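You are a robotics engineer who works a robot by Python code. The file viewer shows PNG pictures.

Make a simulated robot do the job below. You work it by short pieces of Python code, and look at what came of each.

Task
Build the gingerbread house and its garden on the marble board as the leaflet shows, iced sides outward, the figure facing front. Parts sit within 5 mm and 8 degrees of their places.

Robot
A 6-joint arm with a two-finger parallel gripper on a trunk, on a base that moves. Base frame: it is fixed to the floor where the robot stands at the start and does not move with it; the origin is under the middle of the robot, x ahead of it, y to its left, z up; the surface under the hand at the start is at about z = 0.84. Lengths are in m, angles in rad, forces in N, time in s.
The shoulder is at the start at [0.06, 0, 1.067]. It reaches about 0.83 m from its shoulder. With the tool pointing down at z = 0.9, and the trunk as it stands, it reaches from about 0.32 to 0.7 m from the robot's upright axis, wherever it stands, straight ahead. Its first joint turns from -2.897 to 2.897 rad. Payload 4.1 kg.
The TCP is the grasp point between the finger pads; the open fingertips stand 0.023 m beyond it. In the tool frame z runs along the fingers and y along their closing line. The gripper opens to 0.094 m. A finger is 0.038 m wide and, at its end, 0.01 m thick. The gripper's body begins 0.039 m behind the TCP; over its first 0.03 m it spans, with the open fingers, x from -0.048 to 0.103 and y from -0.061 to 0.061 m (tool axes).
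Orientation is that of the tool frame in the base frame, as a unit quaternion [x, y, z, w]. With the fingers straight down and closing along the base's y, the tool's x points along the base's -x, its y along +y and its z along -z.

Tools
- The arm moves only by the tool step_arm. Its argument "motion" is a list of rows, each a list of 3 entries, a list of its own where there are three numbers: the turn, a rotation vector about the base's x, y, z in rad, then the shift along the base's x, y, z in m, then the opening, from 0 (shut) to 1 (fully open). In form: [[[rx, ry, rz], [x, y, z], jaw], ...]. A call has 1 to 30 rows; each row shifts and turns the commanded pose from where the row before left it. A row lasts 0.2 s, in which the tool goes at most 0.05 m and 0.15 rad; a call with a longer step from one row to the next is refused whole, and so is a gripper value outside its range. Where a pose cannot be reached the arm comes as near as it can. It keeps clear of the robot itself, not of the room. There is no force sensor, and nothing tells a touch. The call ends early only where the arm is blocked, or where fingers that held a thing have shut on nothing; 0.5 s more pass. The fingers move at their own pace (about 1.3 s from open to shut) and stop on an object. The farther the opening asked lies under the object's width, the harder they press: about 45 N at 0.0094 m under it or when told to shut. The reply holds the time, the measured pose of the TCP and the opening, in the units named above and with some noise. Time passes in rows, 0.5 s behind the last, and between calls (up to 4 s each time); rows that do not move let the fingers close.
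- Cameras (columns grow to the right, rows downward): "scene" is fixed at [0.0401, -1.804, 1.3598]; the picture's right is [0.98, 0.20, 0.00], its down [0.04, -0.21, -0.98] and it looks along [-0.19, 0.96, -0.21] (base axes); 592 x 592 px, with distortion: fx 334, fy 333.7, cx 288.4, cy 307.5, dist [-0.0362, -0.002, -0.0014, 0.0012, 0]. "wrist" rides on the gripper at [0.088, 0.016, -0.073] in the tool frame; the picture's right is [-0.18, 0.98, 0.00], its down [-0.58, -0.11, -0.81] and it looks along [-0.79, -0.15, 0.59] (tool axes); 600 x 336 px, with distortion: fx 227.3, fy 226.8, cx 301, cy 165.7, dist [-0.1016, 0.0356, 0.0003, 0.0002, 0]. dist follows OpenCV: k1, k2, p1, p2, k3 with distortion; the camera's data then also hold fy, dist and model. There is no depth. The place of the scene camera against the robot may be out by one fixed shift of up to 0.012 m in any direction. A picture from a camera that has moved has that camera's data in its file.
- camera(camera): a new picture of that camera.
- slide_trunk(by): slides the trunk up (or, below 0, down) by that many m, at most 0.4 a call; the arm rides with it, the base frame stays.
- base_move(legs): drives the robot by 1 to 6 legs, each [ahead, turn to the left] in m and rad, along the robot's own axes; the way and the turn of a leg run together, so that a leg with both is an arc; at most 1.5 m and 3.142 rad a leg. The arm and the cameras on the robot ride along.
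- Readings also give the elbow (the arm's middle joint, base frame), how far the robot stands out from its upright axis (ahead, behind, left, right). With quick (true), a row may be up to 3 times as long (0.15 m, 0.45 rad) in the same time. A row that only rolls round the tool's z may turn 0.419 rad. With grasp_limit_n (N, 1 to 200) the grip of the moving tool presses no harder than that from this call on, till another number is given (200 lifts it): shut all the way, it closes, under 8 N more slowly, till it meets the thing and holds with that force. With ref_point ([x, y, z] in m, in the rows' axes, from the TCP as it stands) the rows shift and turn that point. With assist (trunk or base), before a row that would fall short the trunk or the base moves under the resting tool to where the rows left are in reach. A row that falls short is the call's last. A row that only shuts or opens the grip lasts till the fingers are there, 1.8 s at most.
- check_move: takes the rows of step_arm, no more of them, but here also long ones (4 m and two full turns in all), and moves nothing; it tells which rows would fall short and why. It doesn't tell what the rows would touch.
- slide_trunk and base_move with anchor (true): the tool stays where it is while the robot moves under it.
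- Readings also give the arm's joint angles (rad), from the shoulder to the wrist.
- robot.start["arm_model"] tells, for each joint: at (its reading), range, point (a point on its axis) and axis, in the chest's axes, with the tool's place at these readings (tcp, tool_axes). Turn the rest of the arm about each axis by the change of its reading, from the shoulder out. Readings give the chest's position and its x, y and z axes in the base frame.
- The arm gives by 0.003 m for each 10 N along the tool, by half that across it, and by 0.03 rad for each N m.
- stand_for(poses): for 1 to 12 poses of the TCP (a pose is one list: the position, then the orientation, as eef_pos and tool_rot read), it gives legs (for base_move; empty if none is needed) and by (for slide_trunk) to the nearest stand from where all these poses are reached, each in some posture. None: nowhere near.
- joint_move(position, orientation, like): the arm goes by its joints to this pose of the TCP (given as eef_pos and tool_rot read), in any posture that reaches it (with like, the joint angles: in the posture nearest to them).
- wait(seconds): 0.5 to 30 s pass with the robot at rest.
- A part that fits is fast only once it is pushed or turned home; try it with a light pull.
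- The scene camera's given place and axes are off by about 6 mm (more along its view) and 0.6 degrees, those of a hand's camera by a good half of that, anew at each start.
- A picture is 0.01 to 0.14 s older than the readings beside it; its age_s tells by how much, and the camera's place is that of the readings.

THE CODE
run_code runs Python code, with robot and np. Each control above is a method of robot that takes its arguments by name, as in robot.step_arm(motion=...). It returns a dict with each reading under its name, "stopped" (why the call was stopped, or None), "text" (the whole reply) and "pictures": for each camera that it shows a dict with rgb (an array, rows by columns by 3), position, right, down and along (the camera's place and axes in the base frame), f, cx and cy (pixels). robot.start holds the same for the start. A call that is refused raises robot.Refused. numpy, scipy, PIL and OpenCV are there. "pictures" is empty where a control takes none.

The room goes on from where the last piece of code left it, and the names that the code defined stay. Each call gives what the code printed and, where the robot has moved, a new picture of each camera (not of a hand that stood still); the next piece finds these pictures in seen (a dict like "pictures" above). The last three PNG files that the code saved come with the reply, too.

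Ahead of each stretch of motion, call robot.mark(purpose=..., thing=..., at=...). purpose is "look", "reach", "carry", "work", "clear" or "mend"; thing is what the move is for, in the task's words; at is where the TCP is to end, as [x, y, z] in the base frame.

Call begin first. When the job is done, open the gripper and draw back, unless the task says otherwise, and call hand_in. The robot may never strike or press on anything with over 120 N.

Request:
begin()

```text
The code runs in /workdir/runs/start0.
clock: 0.0
eef_pos: [0.4228, -0.0852, 1.1393]
tool_rot: [0.001, 1.0, 0.0, 0.0]
grip_width: 0.094
joint angles: [0.229, 0.009, 0.0, 1.854, 0.0, 1.278, -0.229]
elbow: [0.0978, -0.0077, 1.376]
trunk travel left (down, up): [-0.497, 0.093]
robot x, y, heading: [0.0013, -0.0009, -0.003]
stands out: [0.47, 0.255, 0.291, 0.268]
chest position: [-0.0008, -0.0006, 1.065]
chest axes: [[1.0, 0.0, 0.0], [0.0, 1.0, 0.0], [0.0, 0.0, 1.0]]
at 0 s; pictures: scene, wrist
```

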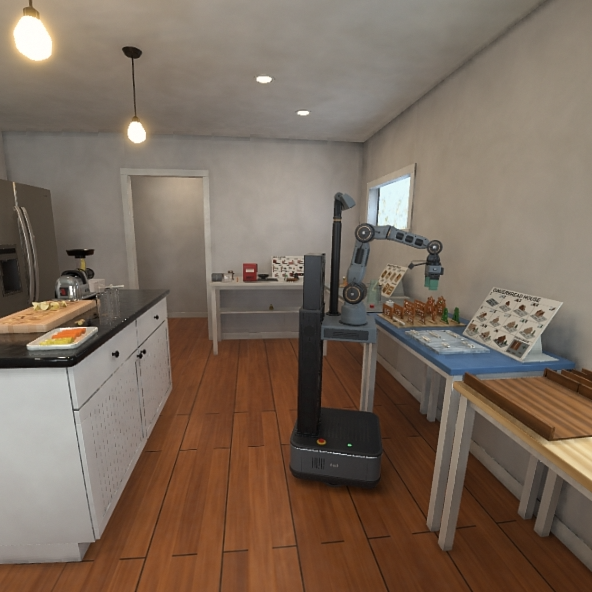

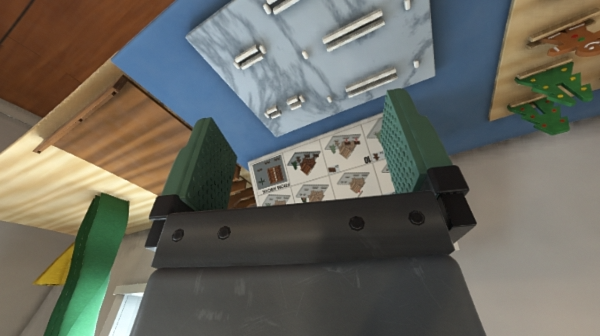

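```python
import cv2, os, json
from PIL import Image
from scipy.spatial.transform import Rotation as R
print({k:v for k,v in robot.start.items() if k not in('pictures',)})
for k,p in robot.start['pictures'].items():
    print(k,{a:b for a,b in p.items() if a!='rgb'})
def zoom(p,box,s,name):
    rgb=p['rgb'] if isinstance(p,dict) else p
    x0,y0,x1,y1=box
    im=cv2.resize(rgb[y0:y1,x0:x1],None,fx=s,fy=s,interpolation=cv2.INTER_CUBIC)
    Image.fromarray(im).save(name)
sc=robot.start['pictures']['scene']; w0=robot.start['pictures']['wrist']
zoom(sc,(360,240,592,400),6,'a.png')
zoom(w0,(0,0,600,336),2.5,'b.png')
print([m for m in dir(robot) if not m.startswith('_')])
```

```text
{'stopped': None, 'text': 'clock: 0.0\neef_pos: [0.4228, -0.0852, 1.1393]\ntool_rot: [0.001, 1.0, 0.0, 0.0]\ngrip_width: 0.094\njoint angles: [0.229, 0.009, 0.0, 1.854, 0.0, 1.278, -0.229]\nelbow: [0.0978, -0.0077, 1.376]\ntrunk travel left (down, up): [-0.497, 0.093]\nrobot x, y, heading: [0.0013, -0.0009, -0.003]\nstands out: [0.47, 0.255, 0.291, 0.268]\nchest position: [-0.0008, -0.0006, 1.065]\nchest axes: [[1.0, 0.0, 0.0], [0.0, 1.0, 0.0], [0.0, 0.0, 1.0]]', 'clock': 0.0, 'eef_pos': [0.4228, -0.0852, 1.1393], 'tool_rot': [0.001, 1.0, 0.0, 0.0], 'grip_width': 0.094, 'joint angles': [0.229, 0.009, 0.0, 1.854, 0.0, 1.278, -0.229], 'elbow': [0.0978, -0.0077, 1.376], 'trunk travel left (down, up)': [-0.497, 0.093], 'robot x, y, heading': [0.0013, -0.0009, -0.003], 'stands out': [0.47, 0.255, 0.291, 0.268], 'chest position': [-0.0008, -0.0006, 1.065], 'chest axes': [[1.0, 0.0, 0.0], [0.0, 1.0, 0.0], [0.0, 0.0, 1.0]], 'arm_model': {'at': [0.22881, 0.00908, 0.0, 1.85406, -0.00017, 1.27845, -0.22881], 'range': [[-2.86234, 2.86234], [-1.46608, 2.05949], [0.0, 0.0], [0.03491, 2.56563], [-2.86234, 2.86234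], [-2.00713, 2.00713], [-3.00197, 3.00197]], 'point': [[0.06, 0.0, -0.1608], [0.06, 0.0, 0.0001], [0.0608, -0.0002, 0.0937], [0.0981, -0.0089, 0.3119], [0.2088, -0.0347, 0.3155], [0.4224, -0.0844, 0.2495], [0.4224, -0.0844, 0.1795]], 'axis': [[0.0, 0.0, -1.0], [0.2268, 0.9739, 0.0], [0.0, 0.0, 0.0], [0.2268, 0.9739, 0.0], [0.9326, -0.2172, -0.2882], [0.2268, 0.9739, -0.0001], [0.0, -0.0001, -1.0]], 'slides': [False, False, False, False, False, False, False], 'tcp': [0.4224, -0.0845, 0.0725], 'tool_axes': [[-1.0, 0.0, 0.0], [0.0, 1.0, -0.0001], [0.0, -0.0001, -1.0]]}}
scene {'position': array([ 0.0401, -1.804 ,  1.3598]), 'right': array([0.9807, 0.1954, 0.    ]), 'down': array([ 0.041 , -0.2057, -0.9778]), 'along': array([-0.1911,  0.9589, -0.2098]), 'f': 334.0, 'cx': 288.4, 'cy': 307.5, 'fy': 333.7, 'dist': array([-0.0362, -0.002 , -0.0014,  0.0012,  0.    ]), 'model': 'radial', 'age_s': 0.022}
wrist {'position': array([ 0.3361, -0.0669,  1.2114]), 'right': array([ 0.1835,  0.983 , -0.0019]), 'down': array([ 0.5817, -0.107 ,  0.8063]), 'along': array([ 0.7925, -0.1491, -0.5914]), 'f': 227.3, 'cx': 301.0, 'cy': 165.7, 'fy': 226.8, 'dist': array([-0.1016,  0.0356,  0.0003,  0.0002,  0.    ]), 'model': 'radial', 'age_s': 0.043}
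['Refused', 'start']
at 0 s; pictures: a.png, b.png
```

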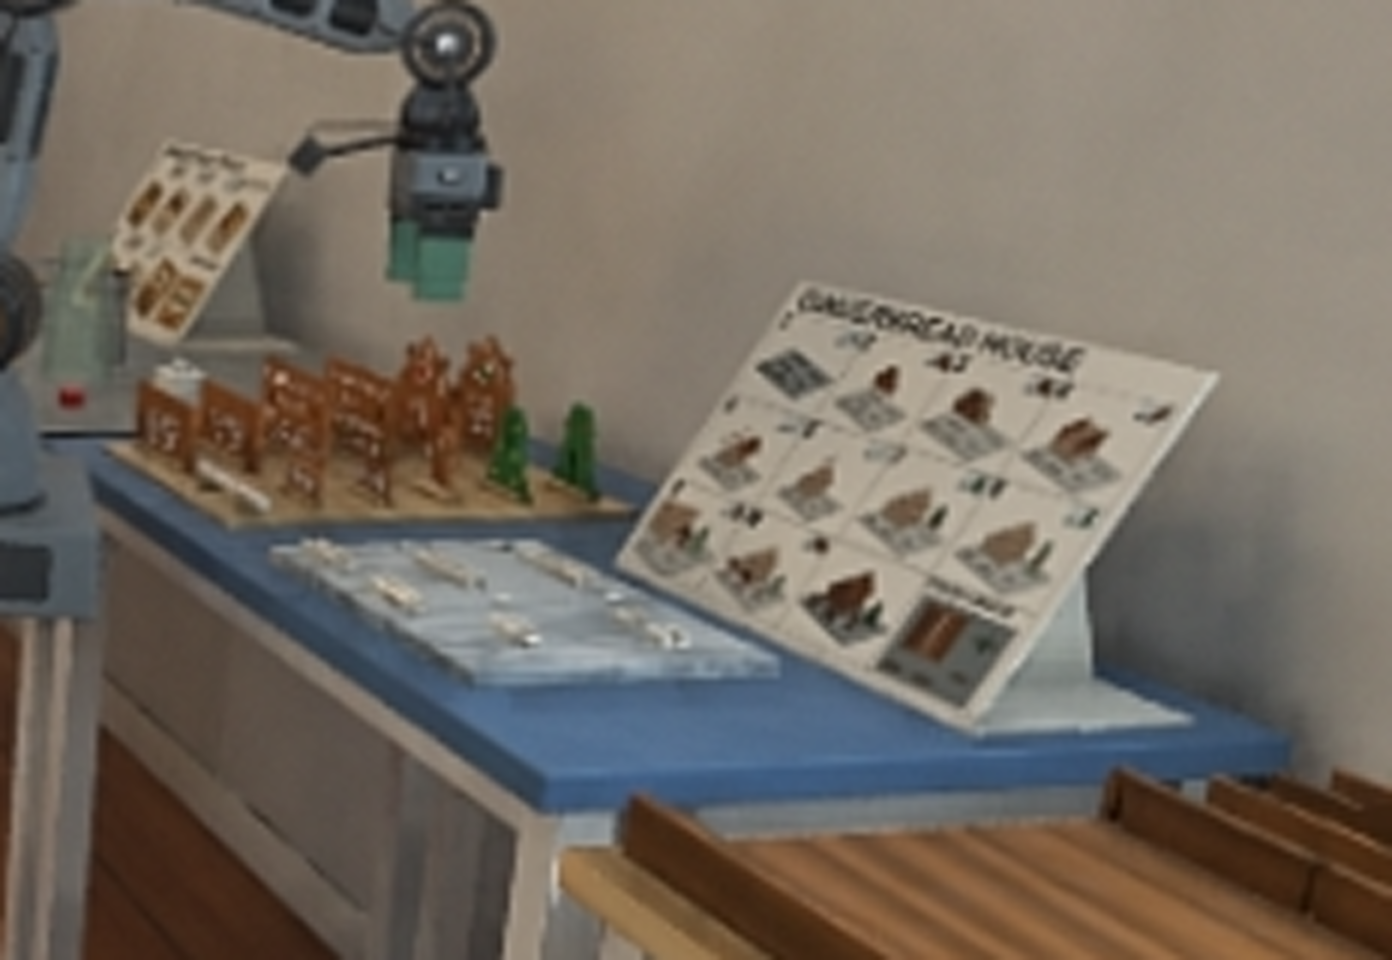

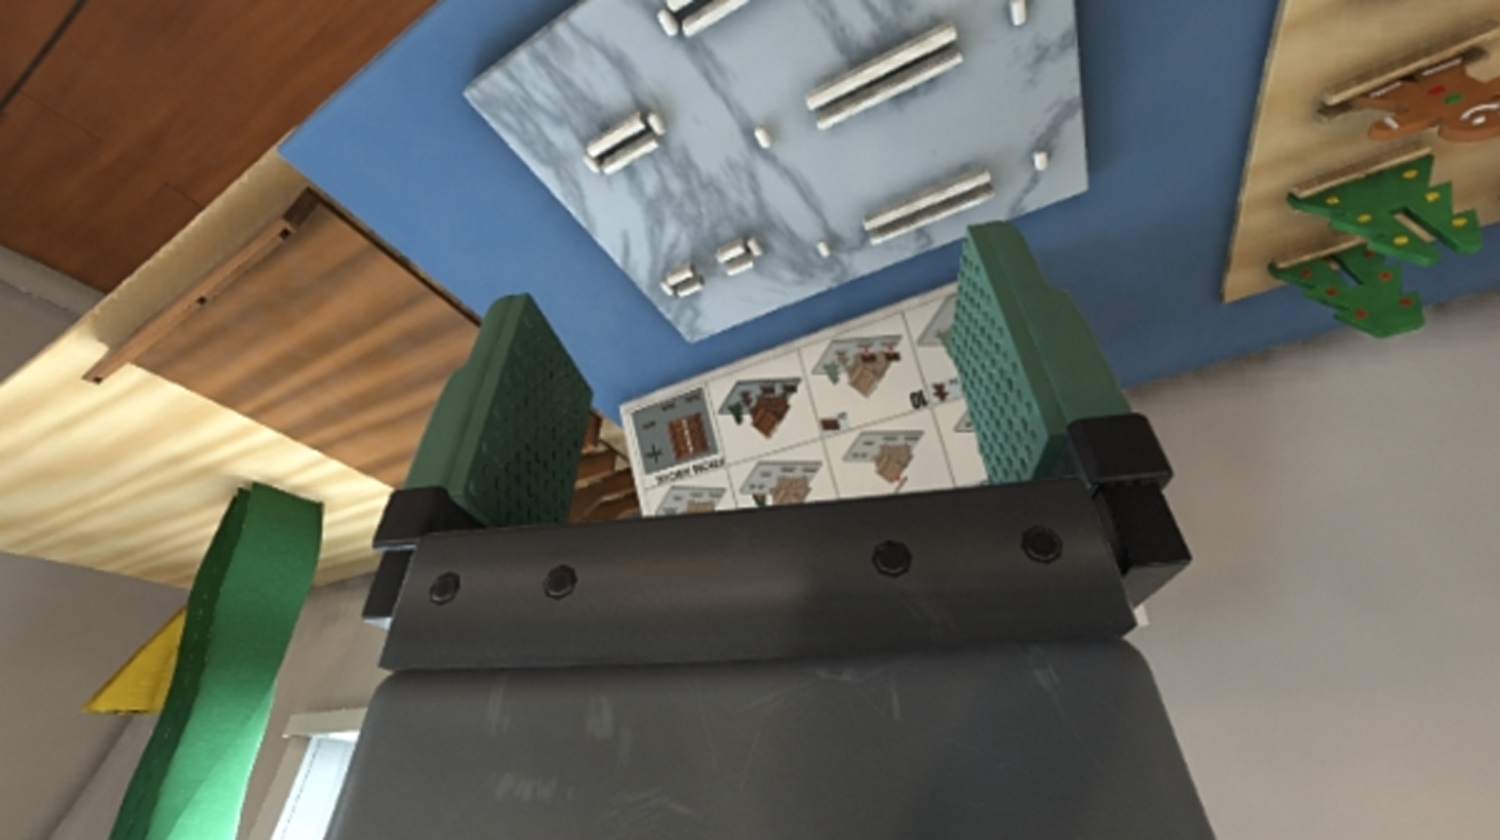

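```python
def Kof(p): return np.array([[p['f'],0,p['cx']],[0,p['fy'],p['cy']],[0,0,1.]])
def Rof(p): return np.stack([p['right'],p['down'],p['along']],1)
def ray(p,uv):
    uv=np.array(uv,float).reshape(-1,1,2)
    n=cv2.undistortPointsIter(uv,Kof(p),np.array(p['dist']),None,None,(3,100,1e-10)).reshape(-1,2)
    d=np.c_[n,np.ones(len(n))]@Rof(p).T
    return d/np.linalg.norm(d,axis=1,keepdims=True)
def onz(p,uv,z):
    d=ray(p,uv); t=(z-p['position'][2])/d[:,2]
    return p['position']+d*t[:,None]
def proj(p,X):
    X=np.array(X,float).reshape(-1,3)
    c=(X-p['position'])@Rof(p)
    x=c[:,0]/c[:,2]; y=c[:,1]/c[:,2]
    k1,k2,p1,p2,k3=p['dist']; r2=x*x+y*y
    f=1+k1*r2+k2*r2*r2+k3*r2**3
    xd=x*f+2*p1*x*y+p2*(r2+2*x*x); yd=y*f+p1*(r2+2*y*y)+2*p2*x*y
    uv=np.c_[p['f']*xd+p['cx'],p['fy']*yd+p['cy']]
    uv[c[:,2]<=0]=-1e4
    return uv
def tri(obs):
    A=np.zeros((3,3));b=np.zeros(3)
    for p,uv in obs:
        d=ray(p,uv)[0];M=np.eye(3)-np.outer(d,d);A+=M;b+=M@p['position']
    X=np.linalg.solve(A,b)
    return X,[np.round(proj(p,X)[0]-np.array(uv),1) for p,uv in obs]
np.set_printoptions(precision=4,suppress=True,linewidth=160)
S=lambda u,v:(360+(u+.5)/6-.5,240+(v+.5)/6-.5)
W=lambda u,v:((u+.5)/2.5-.5,(v+.5)/2.5-.5)
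print('board near right',tri([(sc,S(470,668)),(w0,W(465,93))]))
print('board far right',tri([(sc,S(778,660)),(w0,W(693,342))]))
print('board far left',tri([(sc,S(535,541)),(w0,W(1087,189))]))
print('leaf bot right',tri([(sc,S(972,730)),(w0,W(620,405))]))
print('table near right',tri([(sc,S(548,778)),(w0,W(280,150))]))
print('rack far right',tri([(sc,S(638,512)),(w0,W(1223,302))]))
print('rack',onz(sc,[S(105,448),S(228,522),S(638,512)],0.835))
print('board',onz(sc,[S(270,550),S(470,668),S(778,660),S(535,541)],0.84))
print('leaf',onz(sc,[S(617,568),S(972,730)],0.83))
def avgpic(cam,n=6):
    ps=[robot.camera(camera=cam)['pictures'][cam] for i in range(n)]
    p=dict(ps[-1]); p['rgb']=np.mean([q['rgb'].astype(float) for q in ps],0).round().astype(np.uint8)
    for k in('position','right','down','along'): p[k]=np.mean([q[k] for q in ps],0)
    return p
r=robot.camera(camera='wrist'); print(r['text'])
sc=avgpic('scene',8); w0=avgpic('wrist',6)
zoom(sc,(455,280,570,370),11,'a.png')
zoom(sc,(370,285,475,335),13,'b.png')
Image.fromarray(cv2.resize(w0['rgb'][100:220,230:410][::-1,::-1],None,fx=7,fy=7,interpolation=cv2.INTER_CUBIC)).save('c.png')
```

```text
board near right (array([ 0.4384, -0.2664,  0.8539]), [array([ 2.8, -0.7]), array([-2.4, -9.1])])
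board far right (array([ 0.6806, -0.1875,  0.8522]), [array([ 2.1, -1.5]), array([-0.5, -5.1])])
board far left (array([0.5788, 0.1236, 0.8536]), [array([ 1.7, -0.8]), array([ 0.6, -6. ])])
leaf bot right (array([ 0.7738, -0.2942,  0.8406]), [array([ 1.7, -1.5]), array([-0.3, -3.5])])
table near right (array([ 0.4527, -0.4317,  0.8334]), [array([ 2.7, -0.7]), array([-2.8, -6.7])])
rack far right (array([0.7129, 0.2745, 0.8504]), [array([ 1.5, -1.1]), array([ 0.1, -4.9])])
rack [[0.2013 0.4958 0.835 ]
 [0.3021 0.1904 0.835 ]
 [0.7158 0.3069 0.835 ]]
board [[ 0.3265  0.0764  0.84  ]
 [ 0.4339 -0.2367  0.84  ]
 [ 0.6778 -0.1739  0.84  ]
 [ 0.5789  0.1549  0.84  ]]
leaf [[ 0.6402  0.1094  0.83  ]
 [ 0.7722 -0.2849  0.83  ]]
taken
at 0 s; pictures: a.png, b.png, c.png
```

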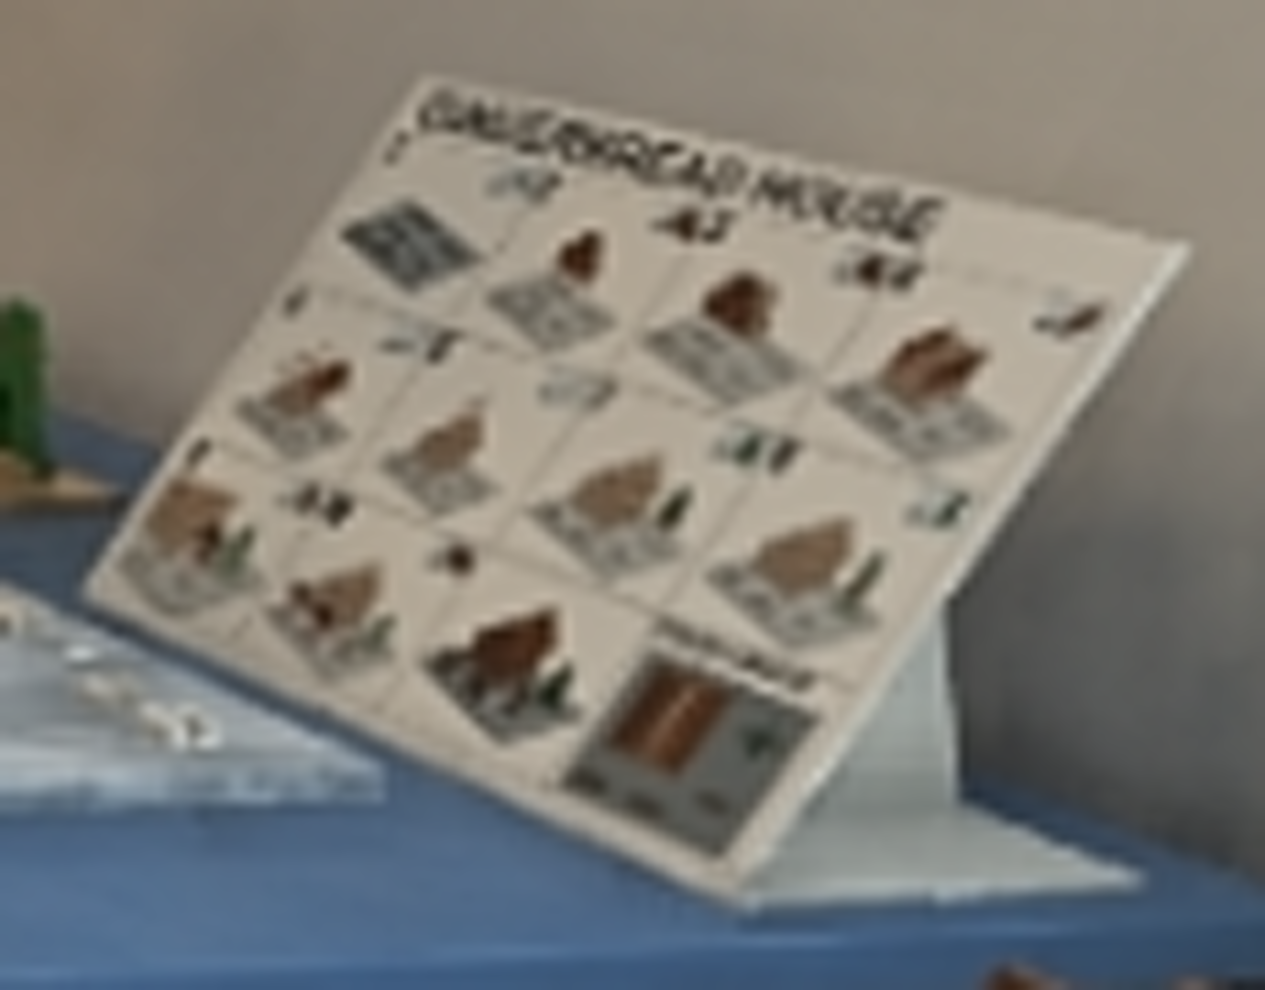

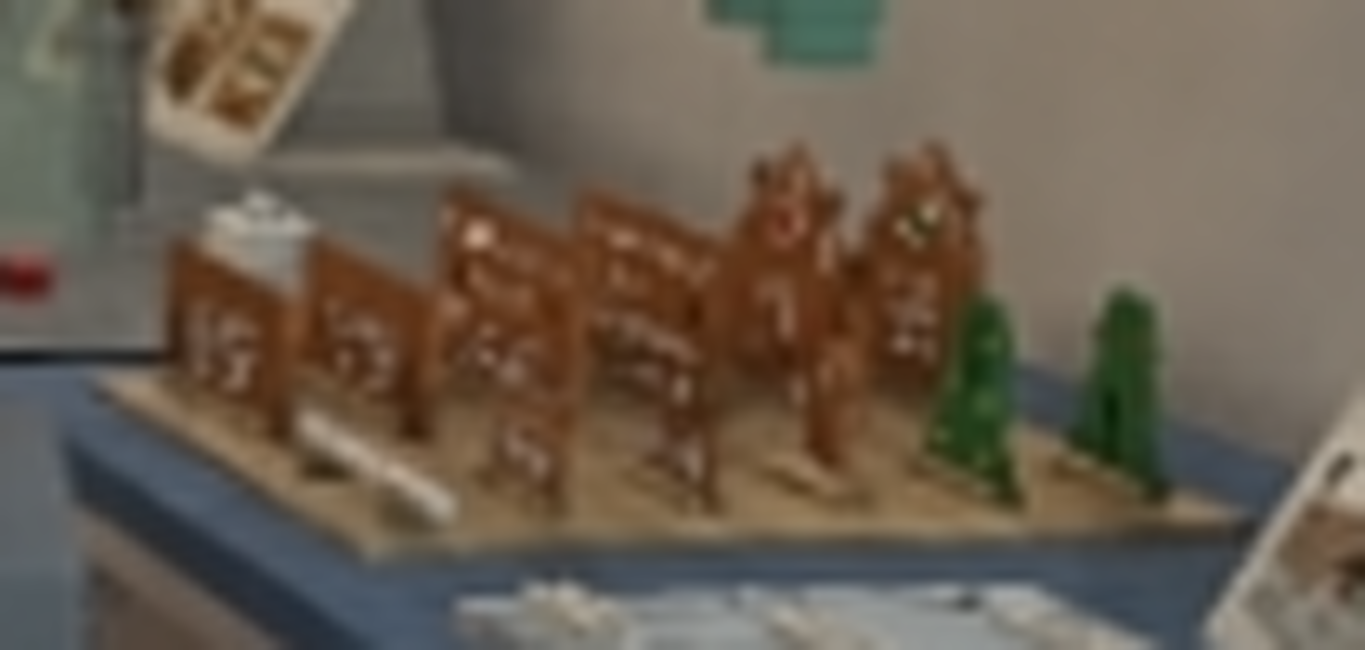

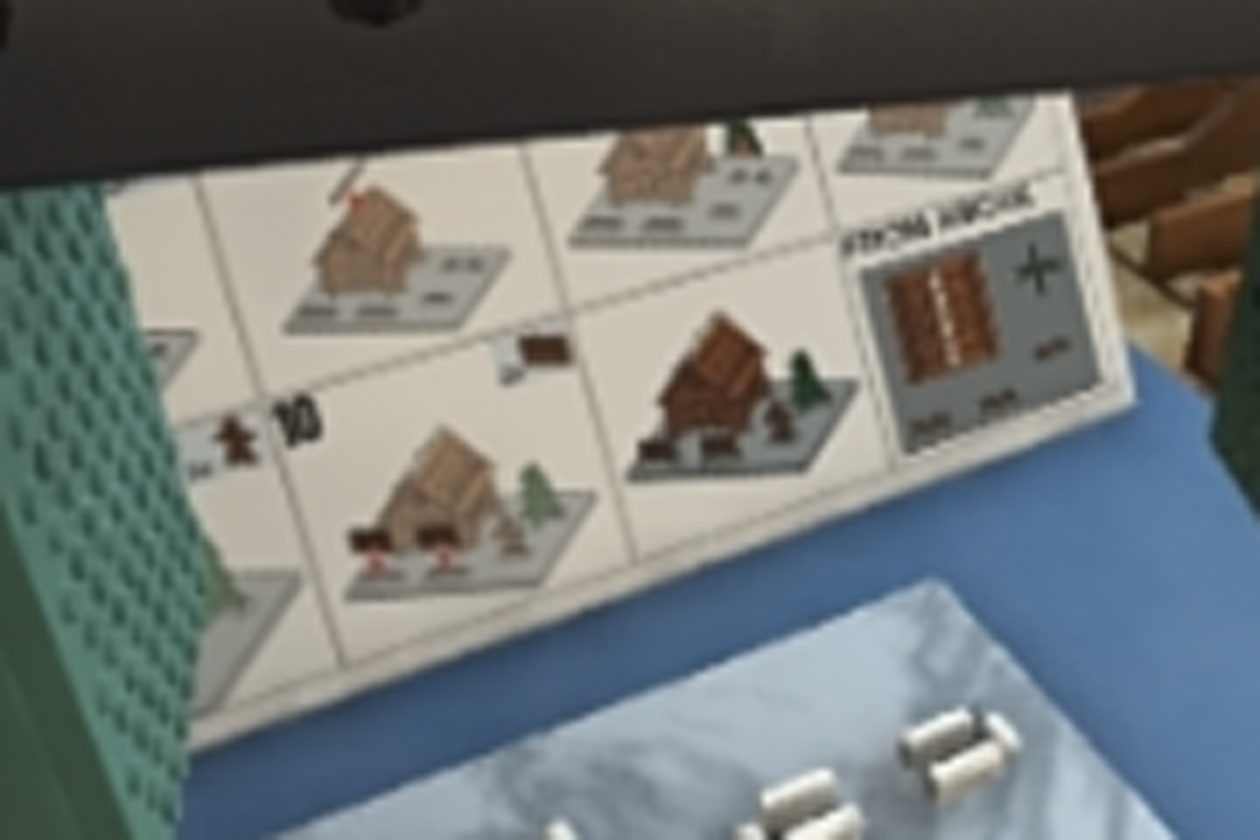

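```python
br=np.array([0.7722,-0.2849,0.83]); bl=np.array([0.6402,0.1094,0.83])
e=(bl-br)/np.linalg.norm(bl-br)
for c,uv in((br,S(1218,373)),(bl,S(803,283))):
    d=ray(sc,uv)[0]; t=(c-sc['position'])@e/(d@e); X=sc['position']+t*d; print(X,np.linalg.norm(X-c),np.degrees(np.arcsin((X-c)[2]/np.linalg.norm(X-c))))
print(np.linalg.norm(bl-br),np.degrees(np.arctan2(-e[0],e[1])))
zoom(sc,(270,180,592,560),3,'a.png')
```

```text
[ 0.9212 -0.235   1.0903] 0.3040446996243417 58.87998592327165
[0.7862 0.1583 1.0928] 0.30454831787620645 59.63637912055172
0.4158082370516486 18.5090250043061
at 0 s; pictures: a.png
```

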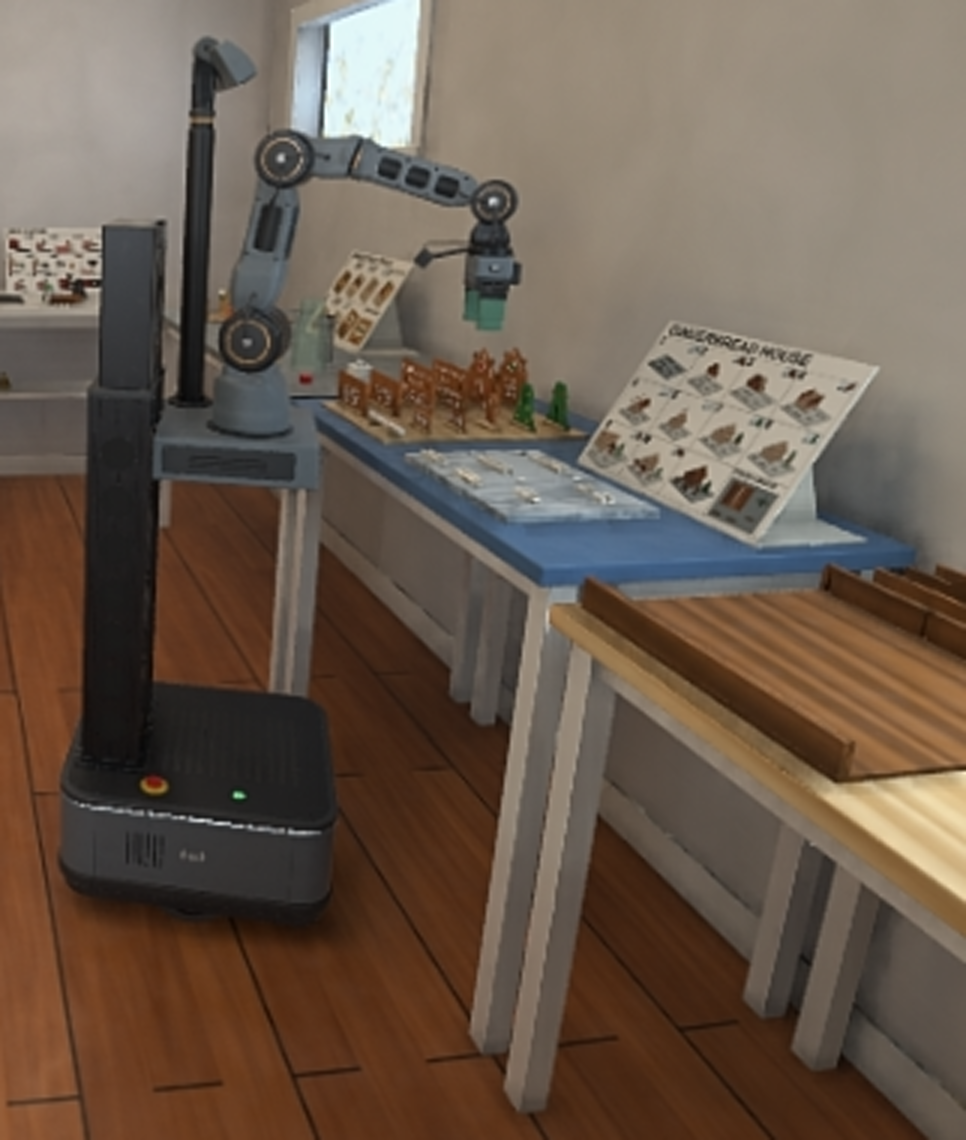

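```python
from scipy.spatial.transform import Slerp
from scipy.optimize import least_squares
import pickle
R0=R.from_matrix(np.diag([-1.,1,-1]))
def ori(yaw,pitch=0,roll=0):
    # yaw about base z (deg); pitch>0 swings fingertips toward -x_tool ; roll about tool x
    return R.from_euler('z',yaw,degrees=True)*R0*R.from_euler('y',-pitch,degrees=True)*R.from_euler('x',roll,degrees=True)
st={'p':np.array(robot.start['eef_pos']),'R':R.from_quat(robot.start['tool_rot']),'jaw':1.0}
CAMp=np.array([0.088,0.016,-0.073]); 
CAMR=R0.as_matrix().T@Rof(w0); print(CAMR, R0.as_matrix().T@(w0['position']-st['p']))
def campose(p,Rt):
    c={k:w0[k] for k in('f','fy','cx','cy','dist')}
    M=Rt.as_matrix()@CAMR
    c.update(position=np.array(p)+Rt.apply(CAMp),right=M[:,0],down=M[:,1],along=M[:,2]); return c
def rows_to(wps,v=0.04,w=0.12,ease=True):
    # wps: list of (p,R,jaw)
    rows=[];p,Q,j=st['p'],st['R'],st['jaw']
    for wp in wps:
        p1,Q1,j1=wp[:3]; vv=wp[3] if len(wp)>3 else v
        p1=p if p1 is None else np.array(p1,float); Q1=Q if Q1 is None else Q1; j1=j if j1 is None else j1
        rv=(Q1*Q.inv()).as_rotvec(); d=p1-p
        n=max(1,int(np.ceil(max(np.linalg.norm(d)/vv,np.linalg.norm(rv)/w)-1e-9)))
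        for i in range(n): rows.append([(rv/n).tolist(),(d/n).tolist(),float(j1)])
        p,Q,j=p1,Q1,j1
    return rows,(p,Q,j)
LOG=[]
def run_rows(rows,**kw):
    for i in range(0,len(rows),30):
        ch=rows[i:i+30]
        r=robot.step_arm(motion=ch,**kw)
        for a,b,c in ch:
            st['p']=st['p']+np.array(b); st['R']=R.from_rotvec(a)*st['R']; st['jaw']=c
        LOG.append({k:v for k,v in r.items() if k!='pictures'})
        if r['stopped']: print('STOPPED',r['text']); break
    print('t',r['clock'],'cmd',st['p'],'meas-cmd mm',np.round((np.array(r['eef_pos'])-st['p'])*1e3,1),'rot err deg',np.round(np.degrees((R.from_quat(r['tool_rot'])*st['R'].inv()).as_rotvec()),2),'grip',r['grip_width'],'chest',r['chest position'])
    return r
def go(wps,v=0.04,w=0.12,**kw):
    rows,_=rows_to(wps,v,w); return run_rows(rows,**kw)
def chk(wps):
    rows,_=rows_to(wps,1,1); print(robot.check_move(motion=rows)['text'])
tl=np.array([0.7862,0.1583,1.0928]); tr=np.array([0.9212,-0.235,1.0903])
off=np.array([0,-0.012,0.005])
def leafpt(a,b): return tl+a*(tr-tl)+b*(bl-tl)+off
def preview(p,Q,name):
    c=campose(p,Q); im=w0['rgb'].copy()
    for a in np.linspace(0,1,5):
        cv2.polylines(im,[proj(c,[leafpt(a,b) for b in np.linspace(0,1,20)]).astype(np.int32)],False,(255,0,0),1)
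    for b in (0,.1,.4,.7,1):
        cv2.polylines(im,[proj(c,[leafpt(a,b) for a in np.linspace(0,1,20)]).astype(np.int32)],False,(255,0,0),1)
    return im
nrm=np.cross(bl-tl,tr-tl); nrm/=np.linalg.norm(nrm); print(nrm)
def lookpose(target,dist,Q,uv):
    c=campose([0,0,0],Q); d=ray(c,uv)[0]
    return np.array(target)-d*dist-c['position']
ims=[]
Q1=ori(22,25); P1=lookpose(leafpt(.5,.25),0.25,Q1,(300,62)); ims.append(preview(P1,Q1,''))
Q2=ori(22,15); P2=lookpose(leafpt(.5,.55),0.25,Q2,(300,75)); ims.append(preview(P2,Q2,''))
print(P1,P2,(P1-tl)@nrm,(P2-tl)@nrm)
chk([(P1,Q1,1),(P2,Q2,1)])
Image.fromarray(np.vstack(ims)).save('a.png')
```

```text
[[-0.1835 -0.5817 -0.7925]
 [ 0.983  -0.107  -0.1491]
 [ 0.0019 -0.8063  0.5914]] [ 0.0867  0.0183 -0.0721]
[-0.8151 -0.283   0.5055]
[ 0.7321 -0.0889  1.1508] [ 0.6999 -0.0967  1.0766] 0.14342100687238415 0.13430026412803706
would fall short: row 1 (row 1: the arm is stretched; short by 0.01 m and 0.017 rad; another posture of the arm reaches the last pose; with assist the robot looks for a place from which the rows are in reach)
at 0 s; pictures: scene, wrist, a.png
```

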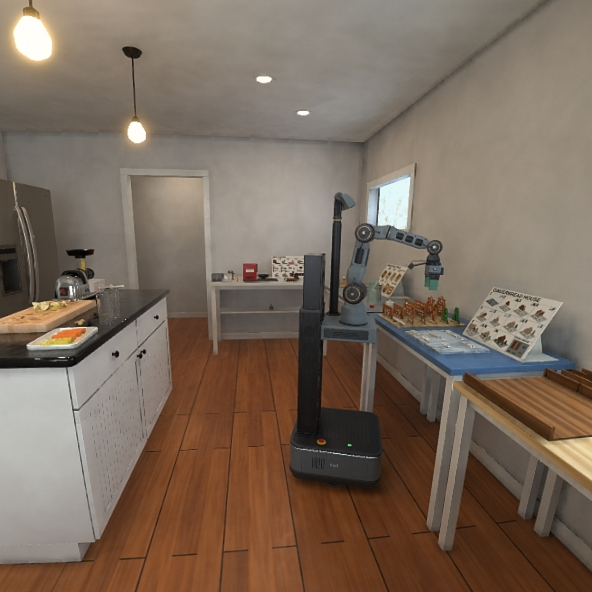

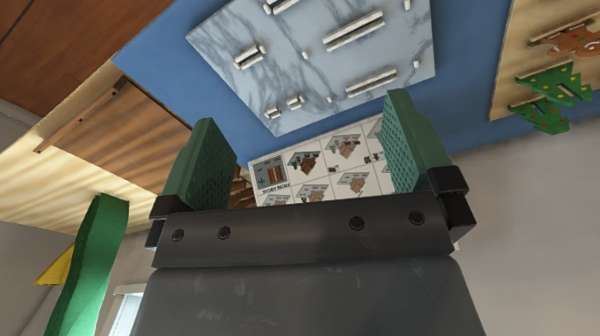

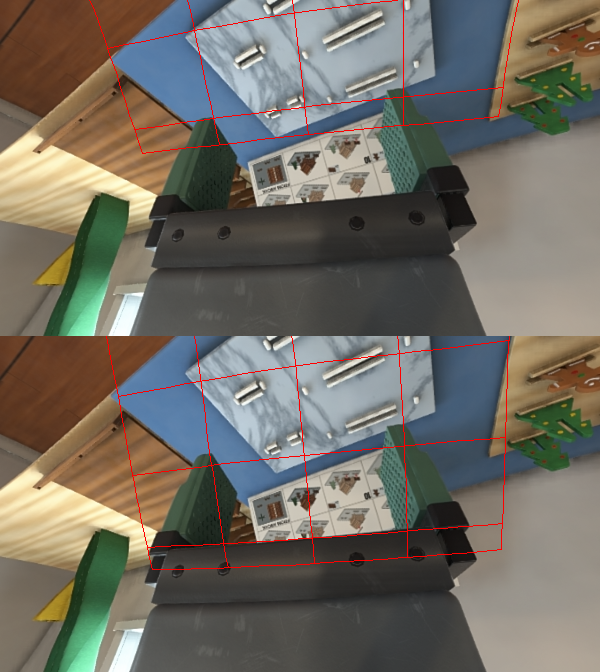

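```python
VIEWS={}
def snap(name,n=6):
    p=avgpic('wrist',n); p['cmd_p']=st['p'].copy(); p['cmd_R']=st['R']; p['read']=LOG[-1] if LOG else None
    VIEWS[name]=p; pickle.dump(VIEWS,open('views.pkl','wb')); return p
w0['cmd_p']=st['p'].copy(); w0['cmd_R']=st['R']; w0['read']=None; VIEWS['w0']=w0
Q1=ori(22,32); P1=lookpose(leafpt(.5,.27),0.25,Q1,(300,62))
print(P1); chk([(P1,Q1,1)])
robot.mark(purpose='look',thing='leaflet',at=P1.tolist())
r=go([(P1,Q1,1)])
print(r['text'])
p=snap('leaf1')
def flipzoom(p,box,s,name):
    x0,y0,x1,y1=box
    Image.fromarray(cv2.resize(p['rgb'][y0:y1,x0:x1][::-1,::-1],None,fx=s,fy=s,interpolation=cv2.INTER_CUBIC)).save(name)
flipzoom(p,(290,0,540,150),6,'a.png'); flipzoom(p,(80,0,330,170),6,'b.png')
```

```text
[ 0.7162 -0.0951  1.1338]
every row is in reach
t 2.1 cmd [ 0.7162 -0.0951  1.1338] meas-cmd mm [-1.4  1.2  0.2] rot err deg [ 0.13  0.21 -0.  ] grip 0.094 chest [-0.0011, -0.0006, 1.0651]
clock: 2.1
eef_pos: [0.7148, -0.0939, 1.134]
tool_rot: [-0.183, 0.944, 0.054, 0.269]
grip_width: 0.094
joint angles: [0.223, 0.778, 0.0, 0.841, 0.349, 1.079, -0.7]
elbow: [0.298, -0.0538, 1.2647]
joints allow a turn about the tool's z of: [3.665, -2.269]
trunk travel left (down, up): [-0.497, 0.093]
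robot x, y, heading: [0.0013, -0.0009, -0.003]
stands out: [0.762, 0.255, 0.291, 0.268]
chest position: [-0.0011, -0.0006, 1.0651]
chest axes: [[1.0, 0.0, 0.0003], [0.0, 1.0, -0.0001], [-0.0003, 0.0001, 1.0]]
at 2 s; pictures: scene, wrist, a.png, b.png
```

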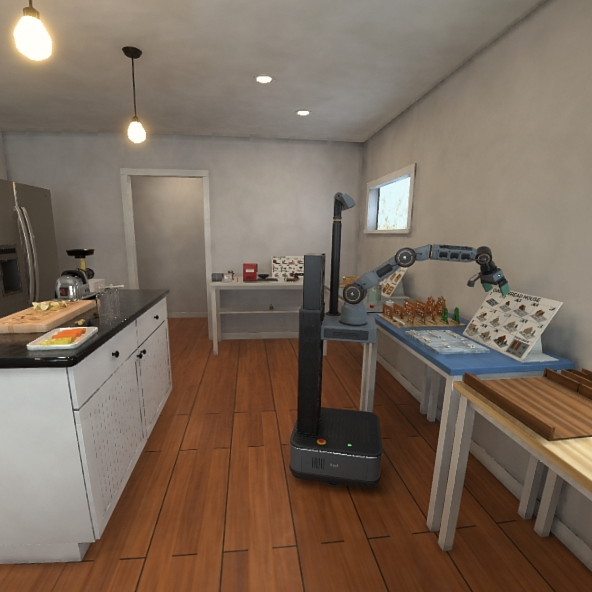

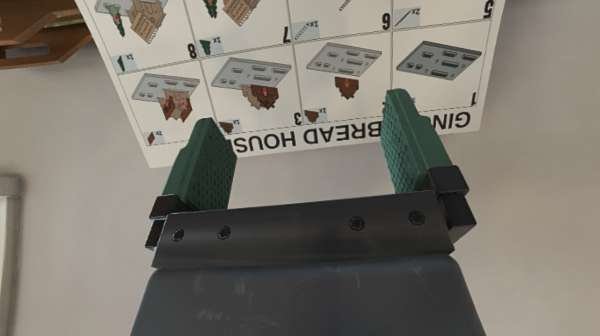

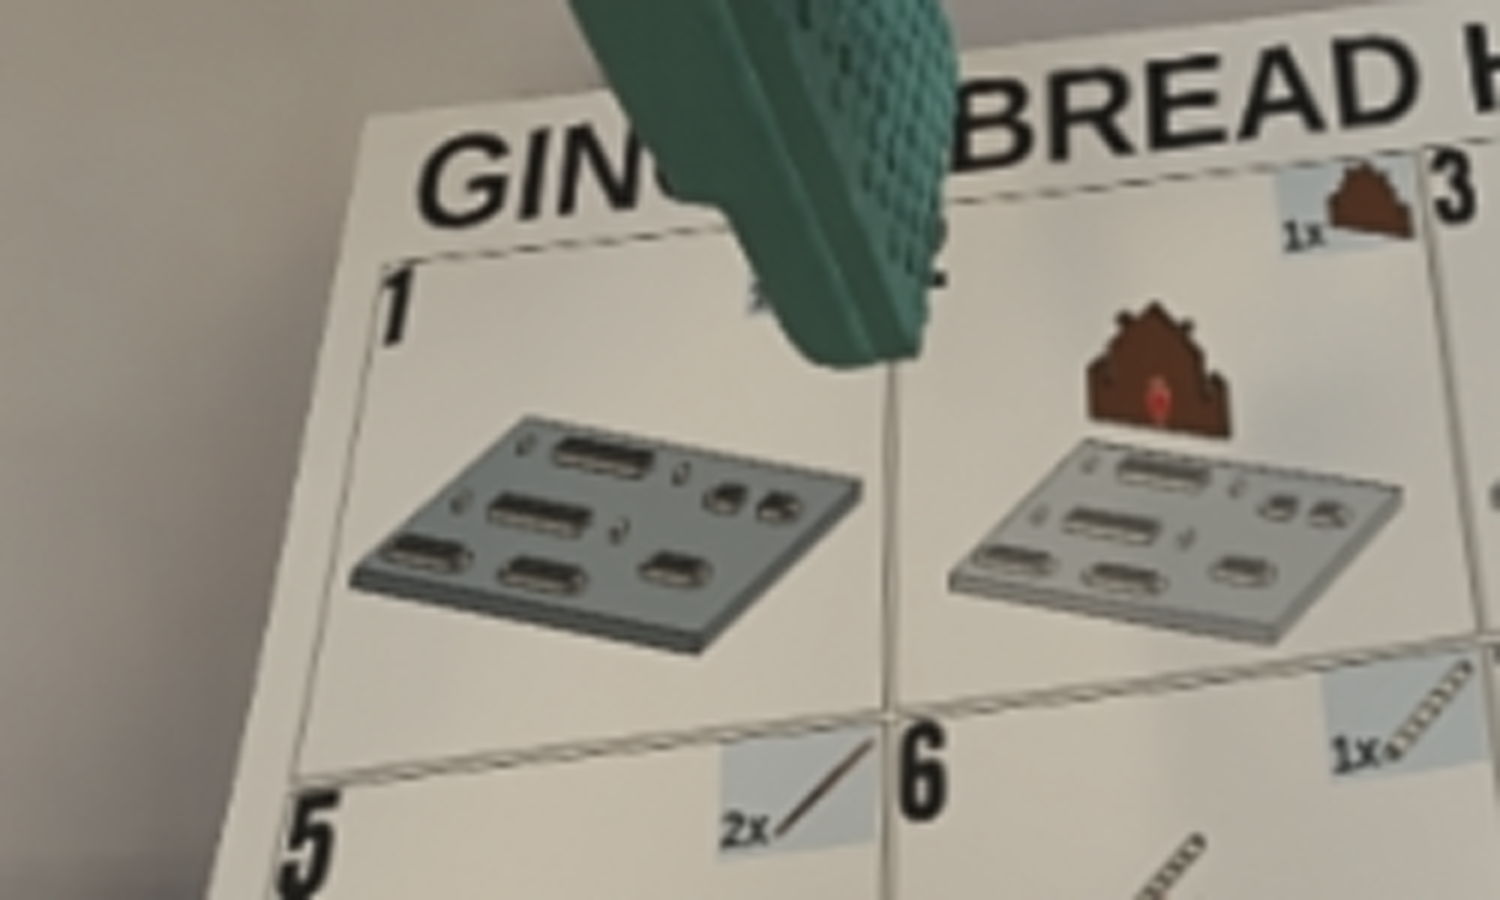

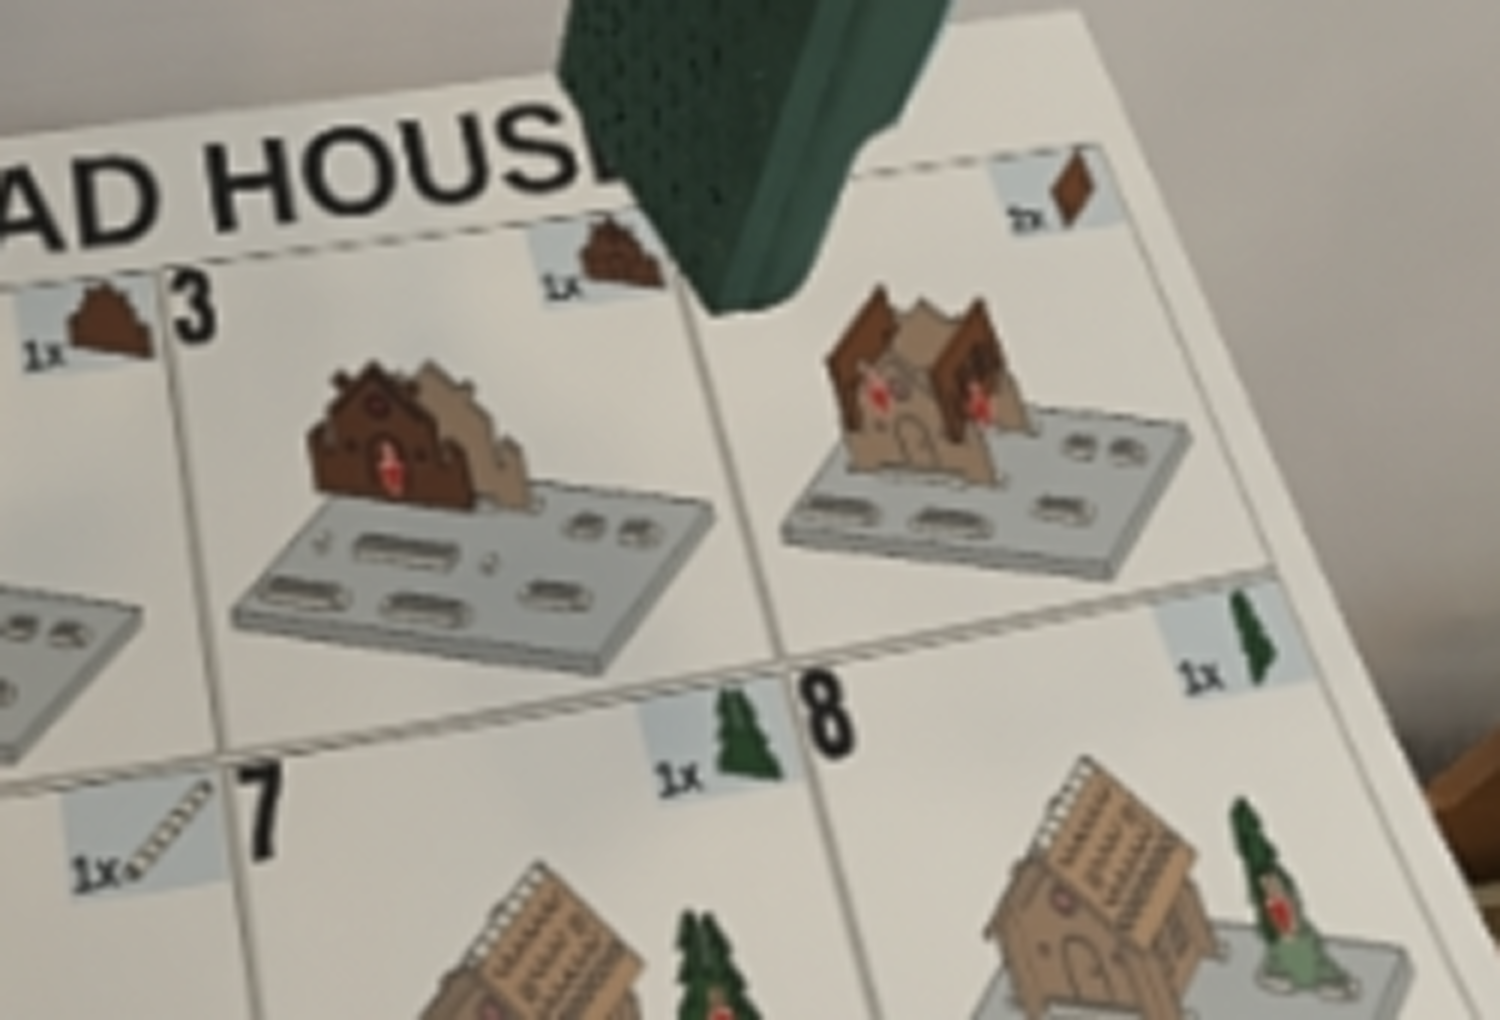

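```python
Q2=ori(22,12); P2=lookpose(leafpt(.42,.66),0.225,Q2,(300,68))
print(P2,(P2-tl)@nrm); chk([(P2,Q2,1)])
robot.mark(purpose='look',thing='leaflet',at=P2.tolist())
r=go([(P2,Q2,1)])
p=snap('leaf2')
flipzoom(p,(270,0,520,160),6,'a.png'); flipzoom(p,(30,0,300,190),5.5,'b.png')
```

```text
[ 0.7004 -0.0634  1.0377] 0.1048013039147217
every row is in reach
t 3.2 cmd [ 0.7004 -0.0634  1.0377] meas-cmd mm [-1.7  1.5 -0.2] rot err deg [-0.25 -0.44 -0.12] grip 0.094 chest [-0.0013, -0.0007, 1.0651]
at 3 s; pictures: scene, wrist, a.png, b.png
```

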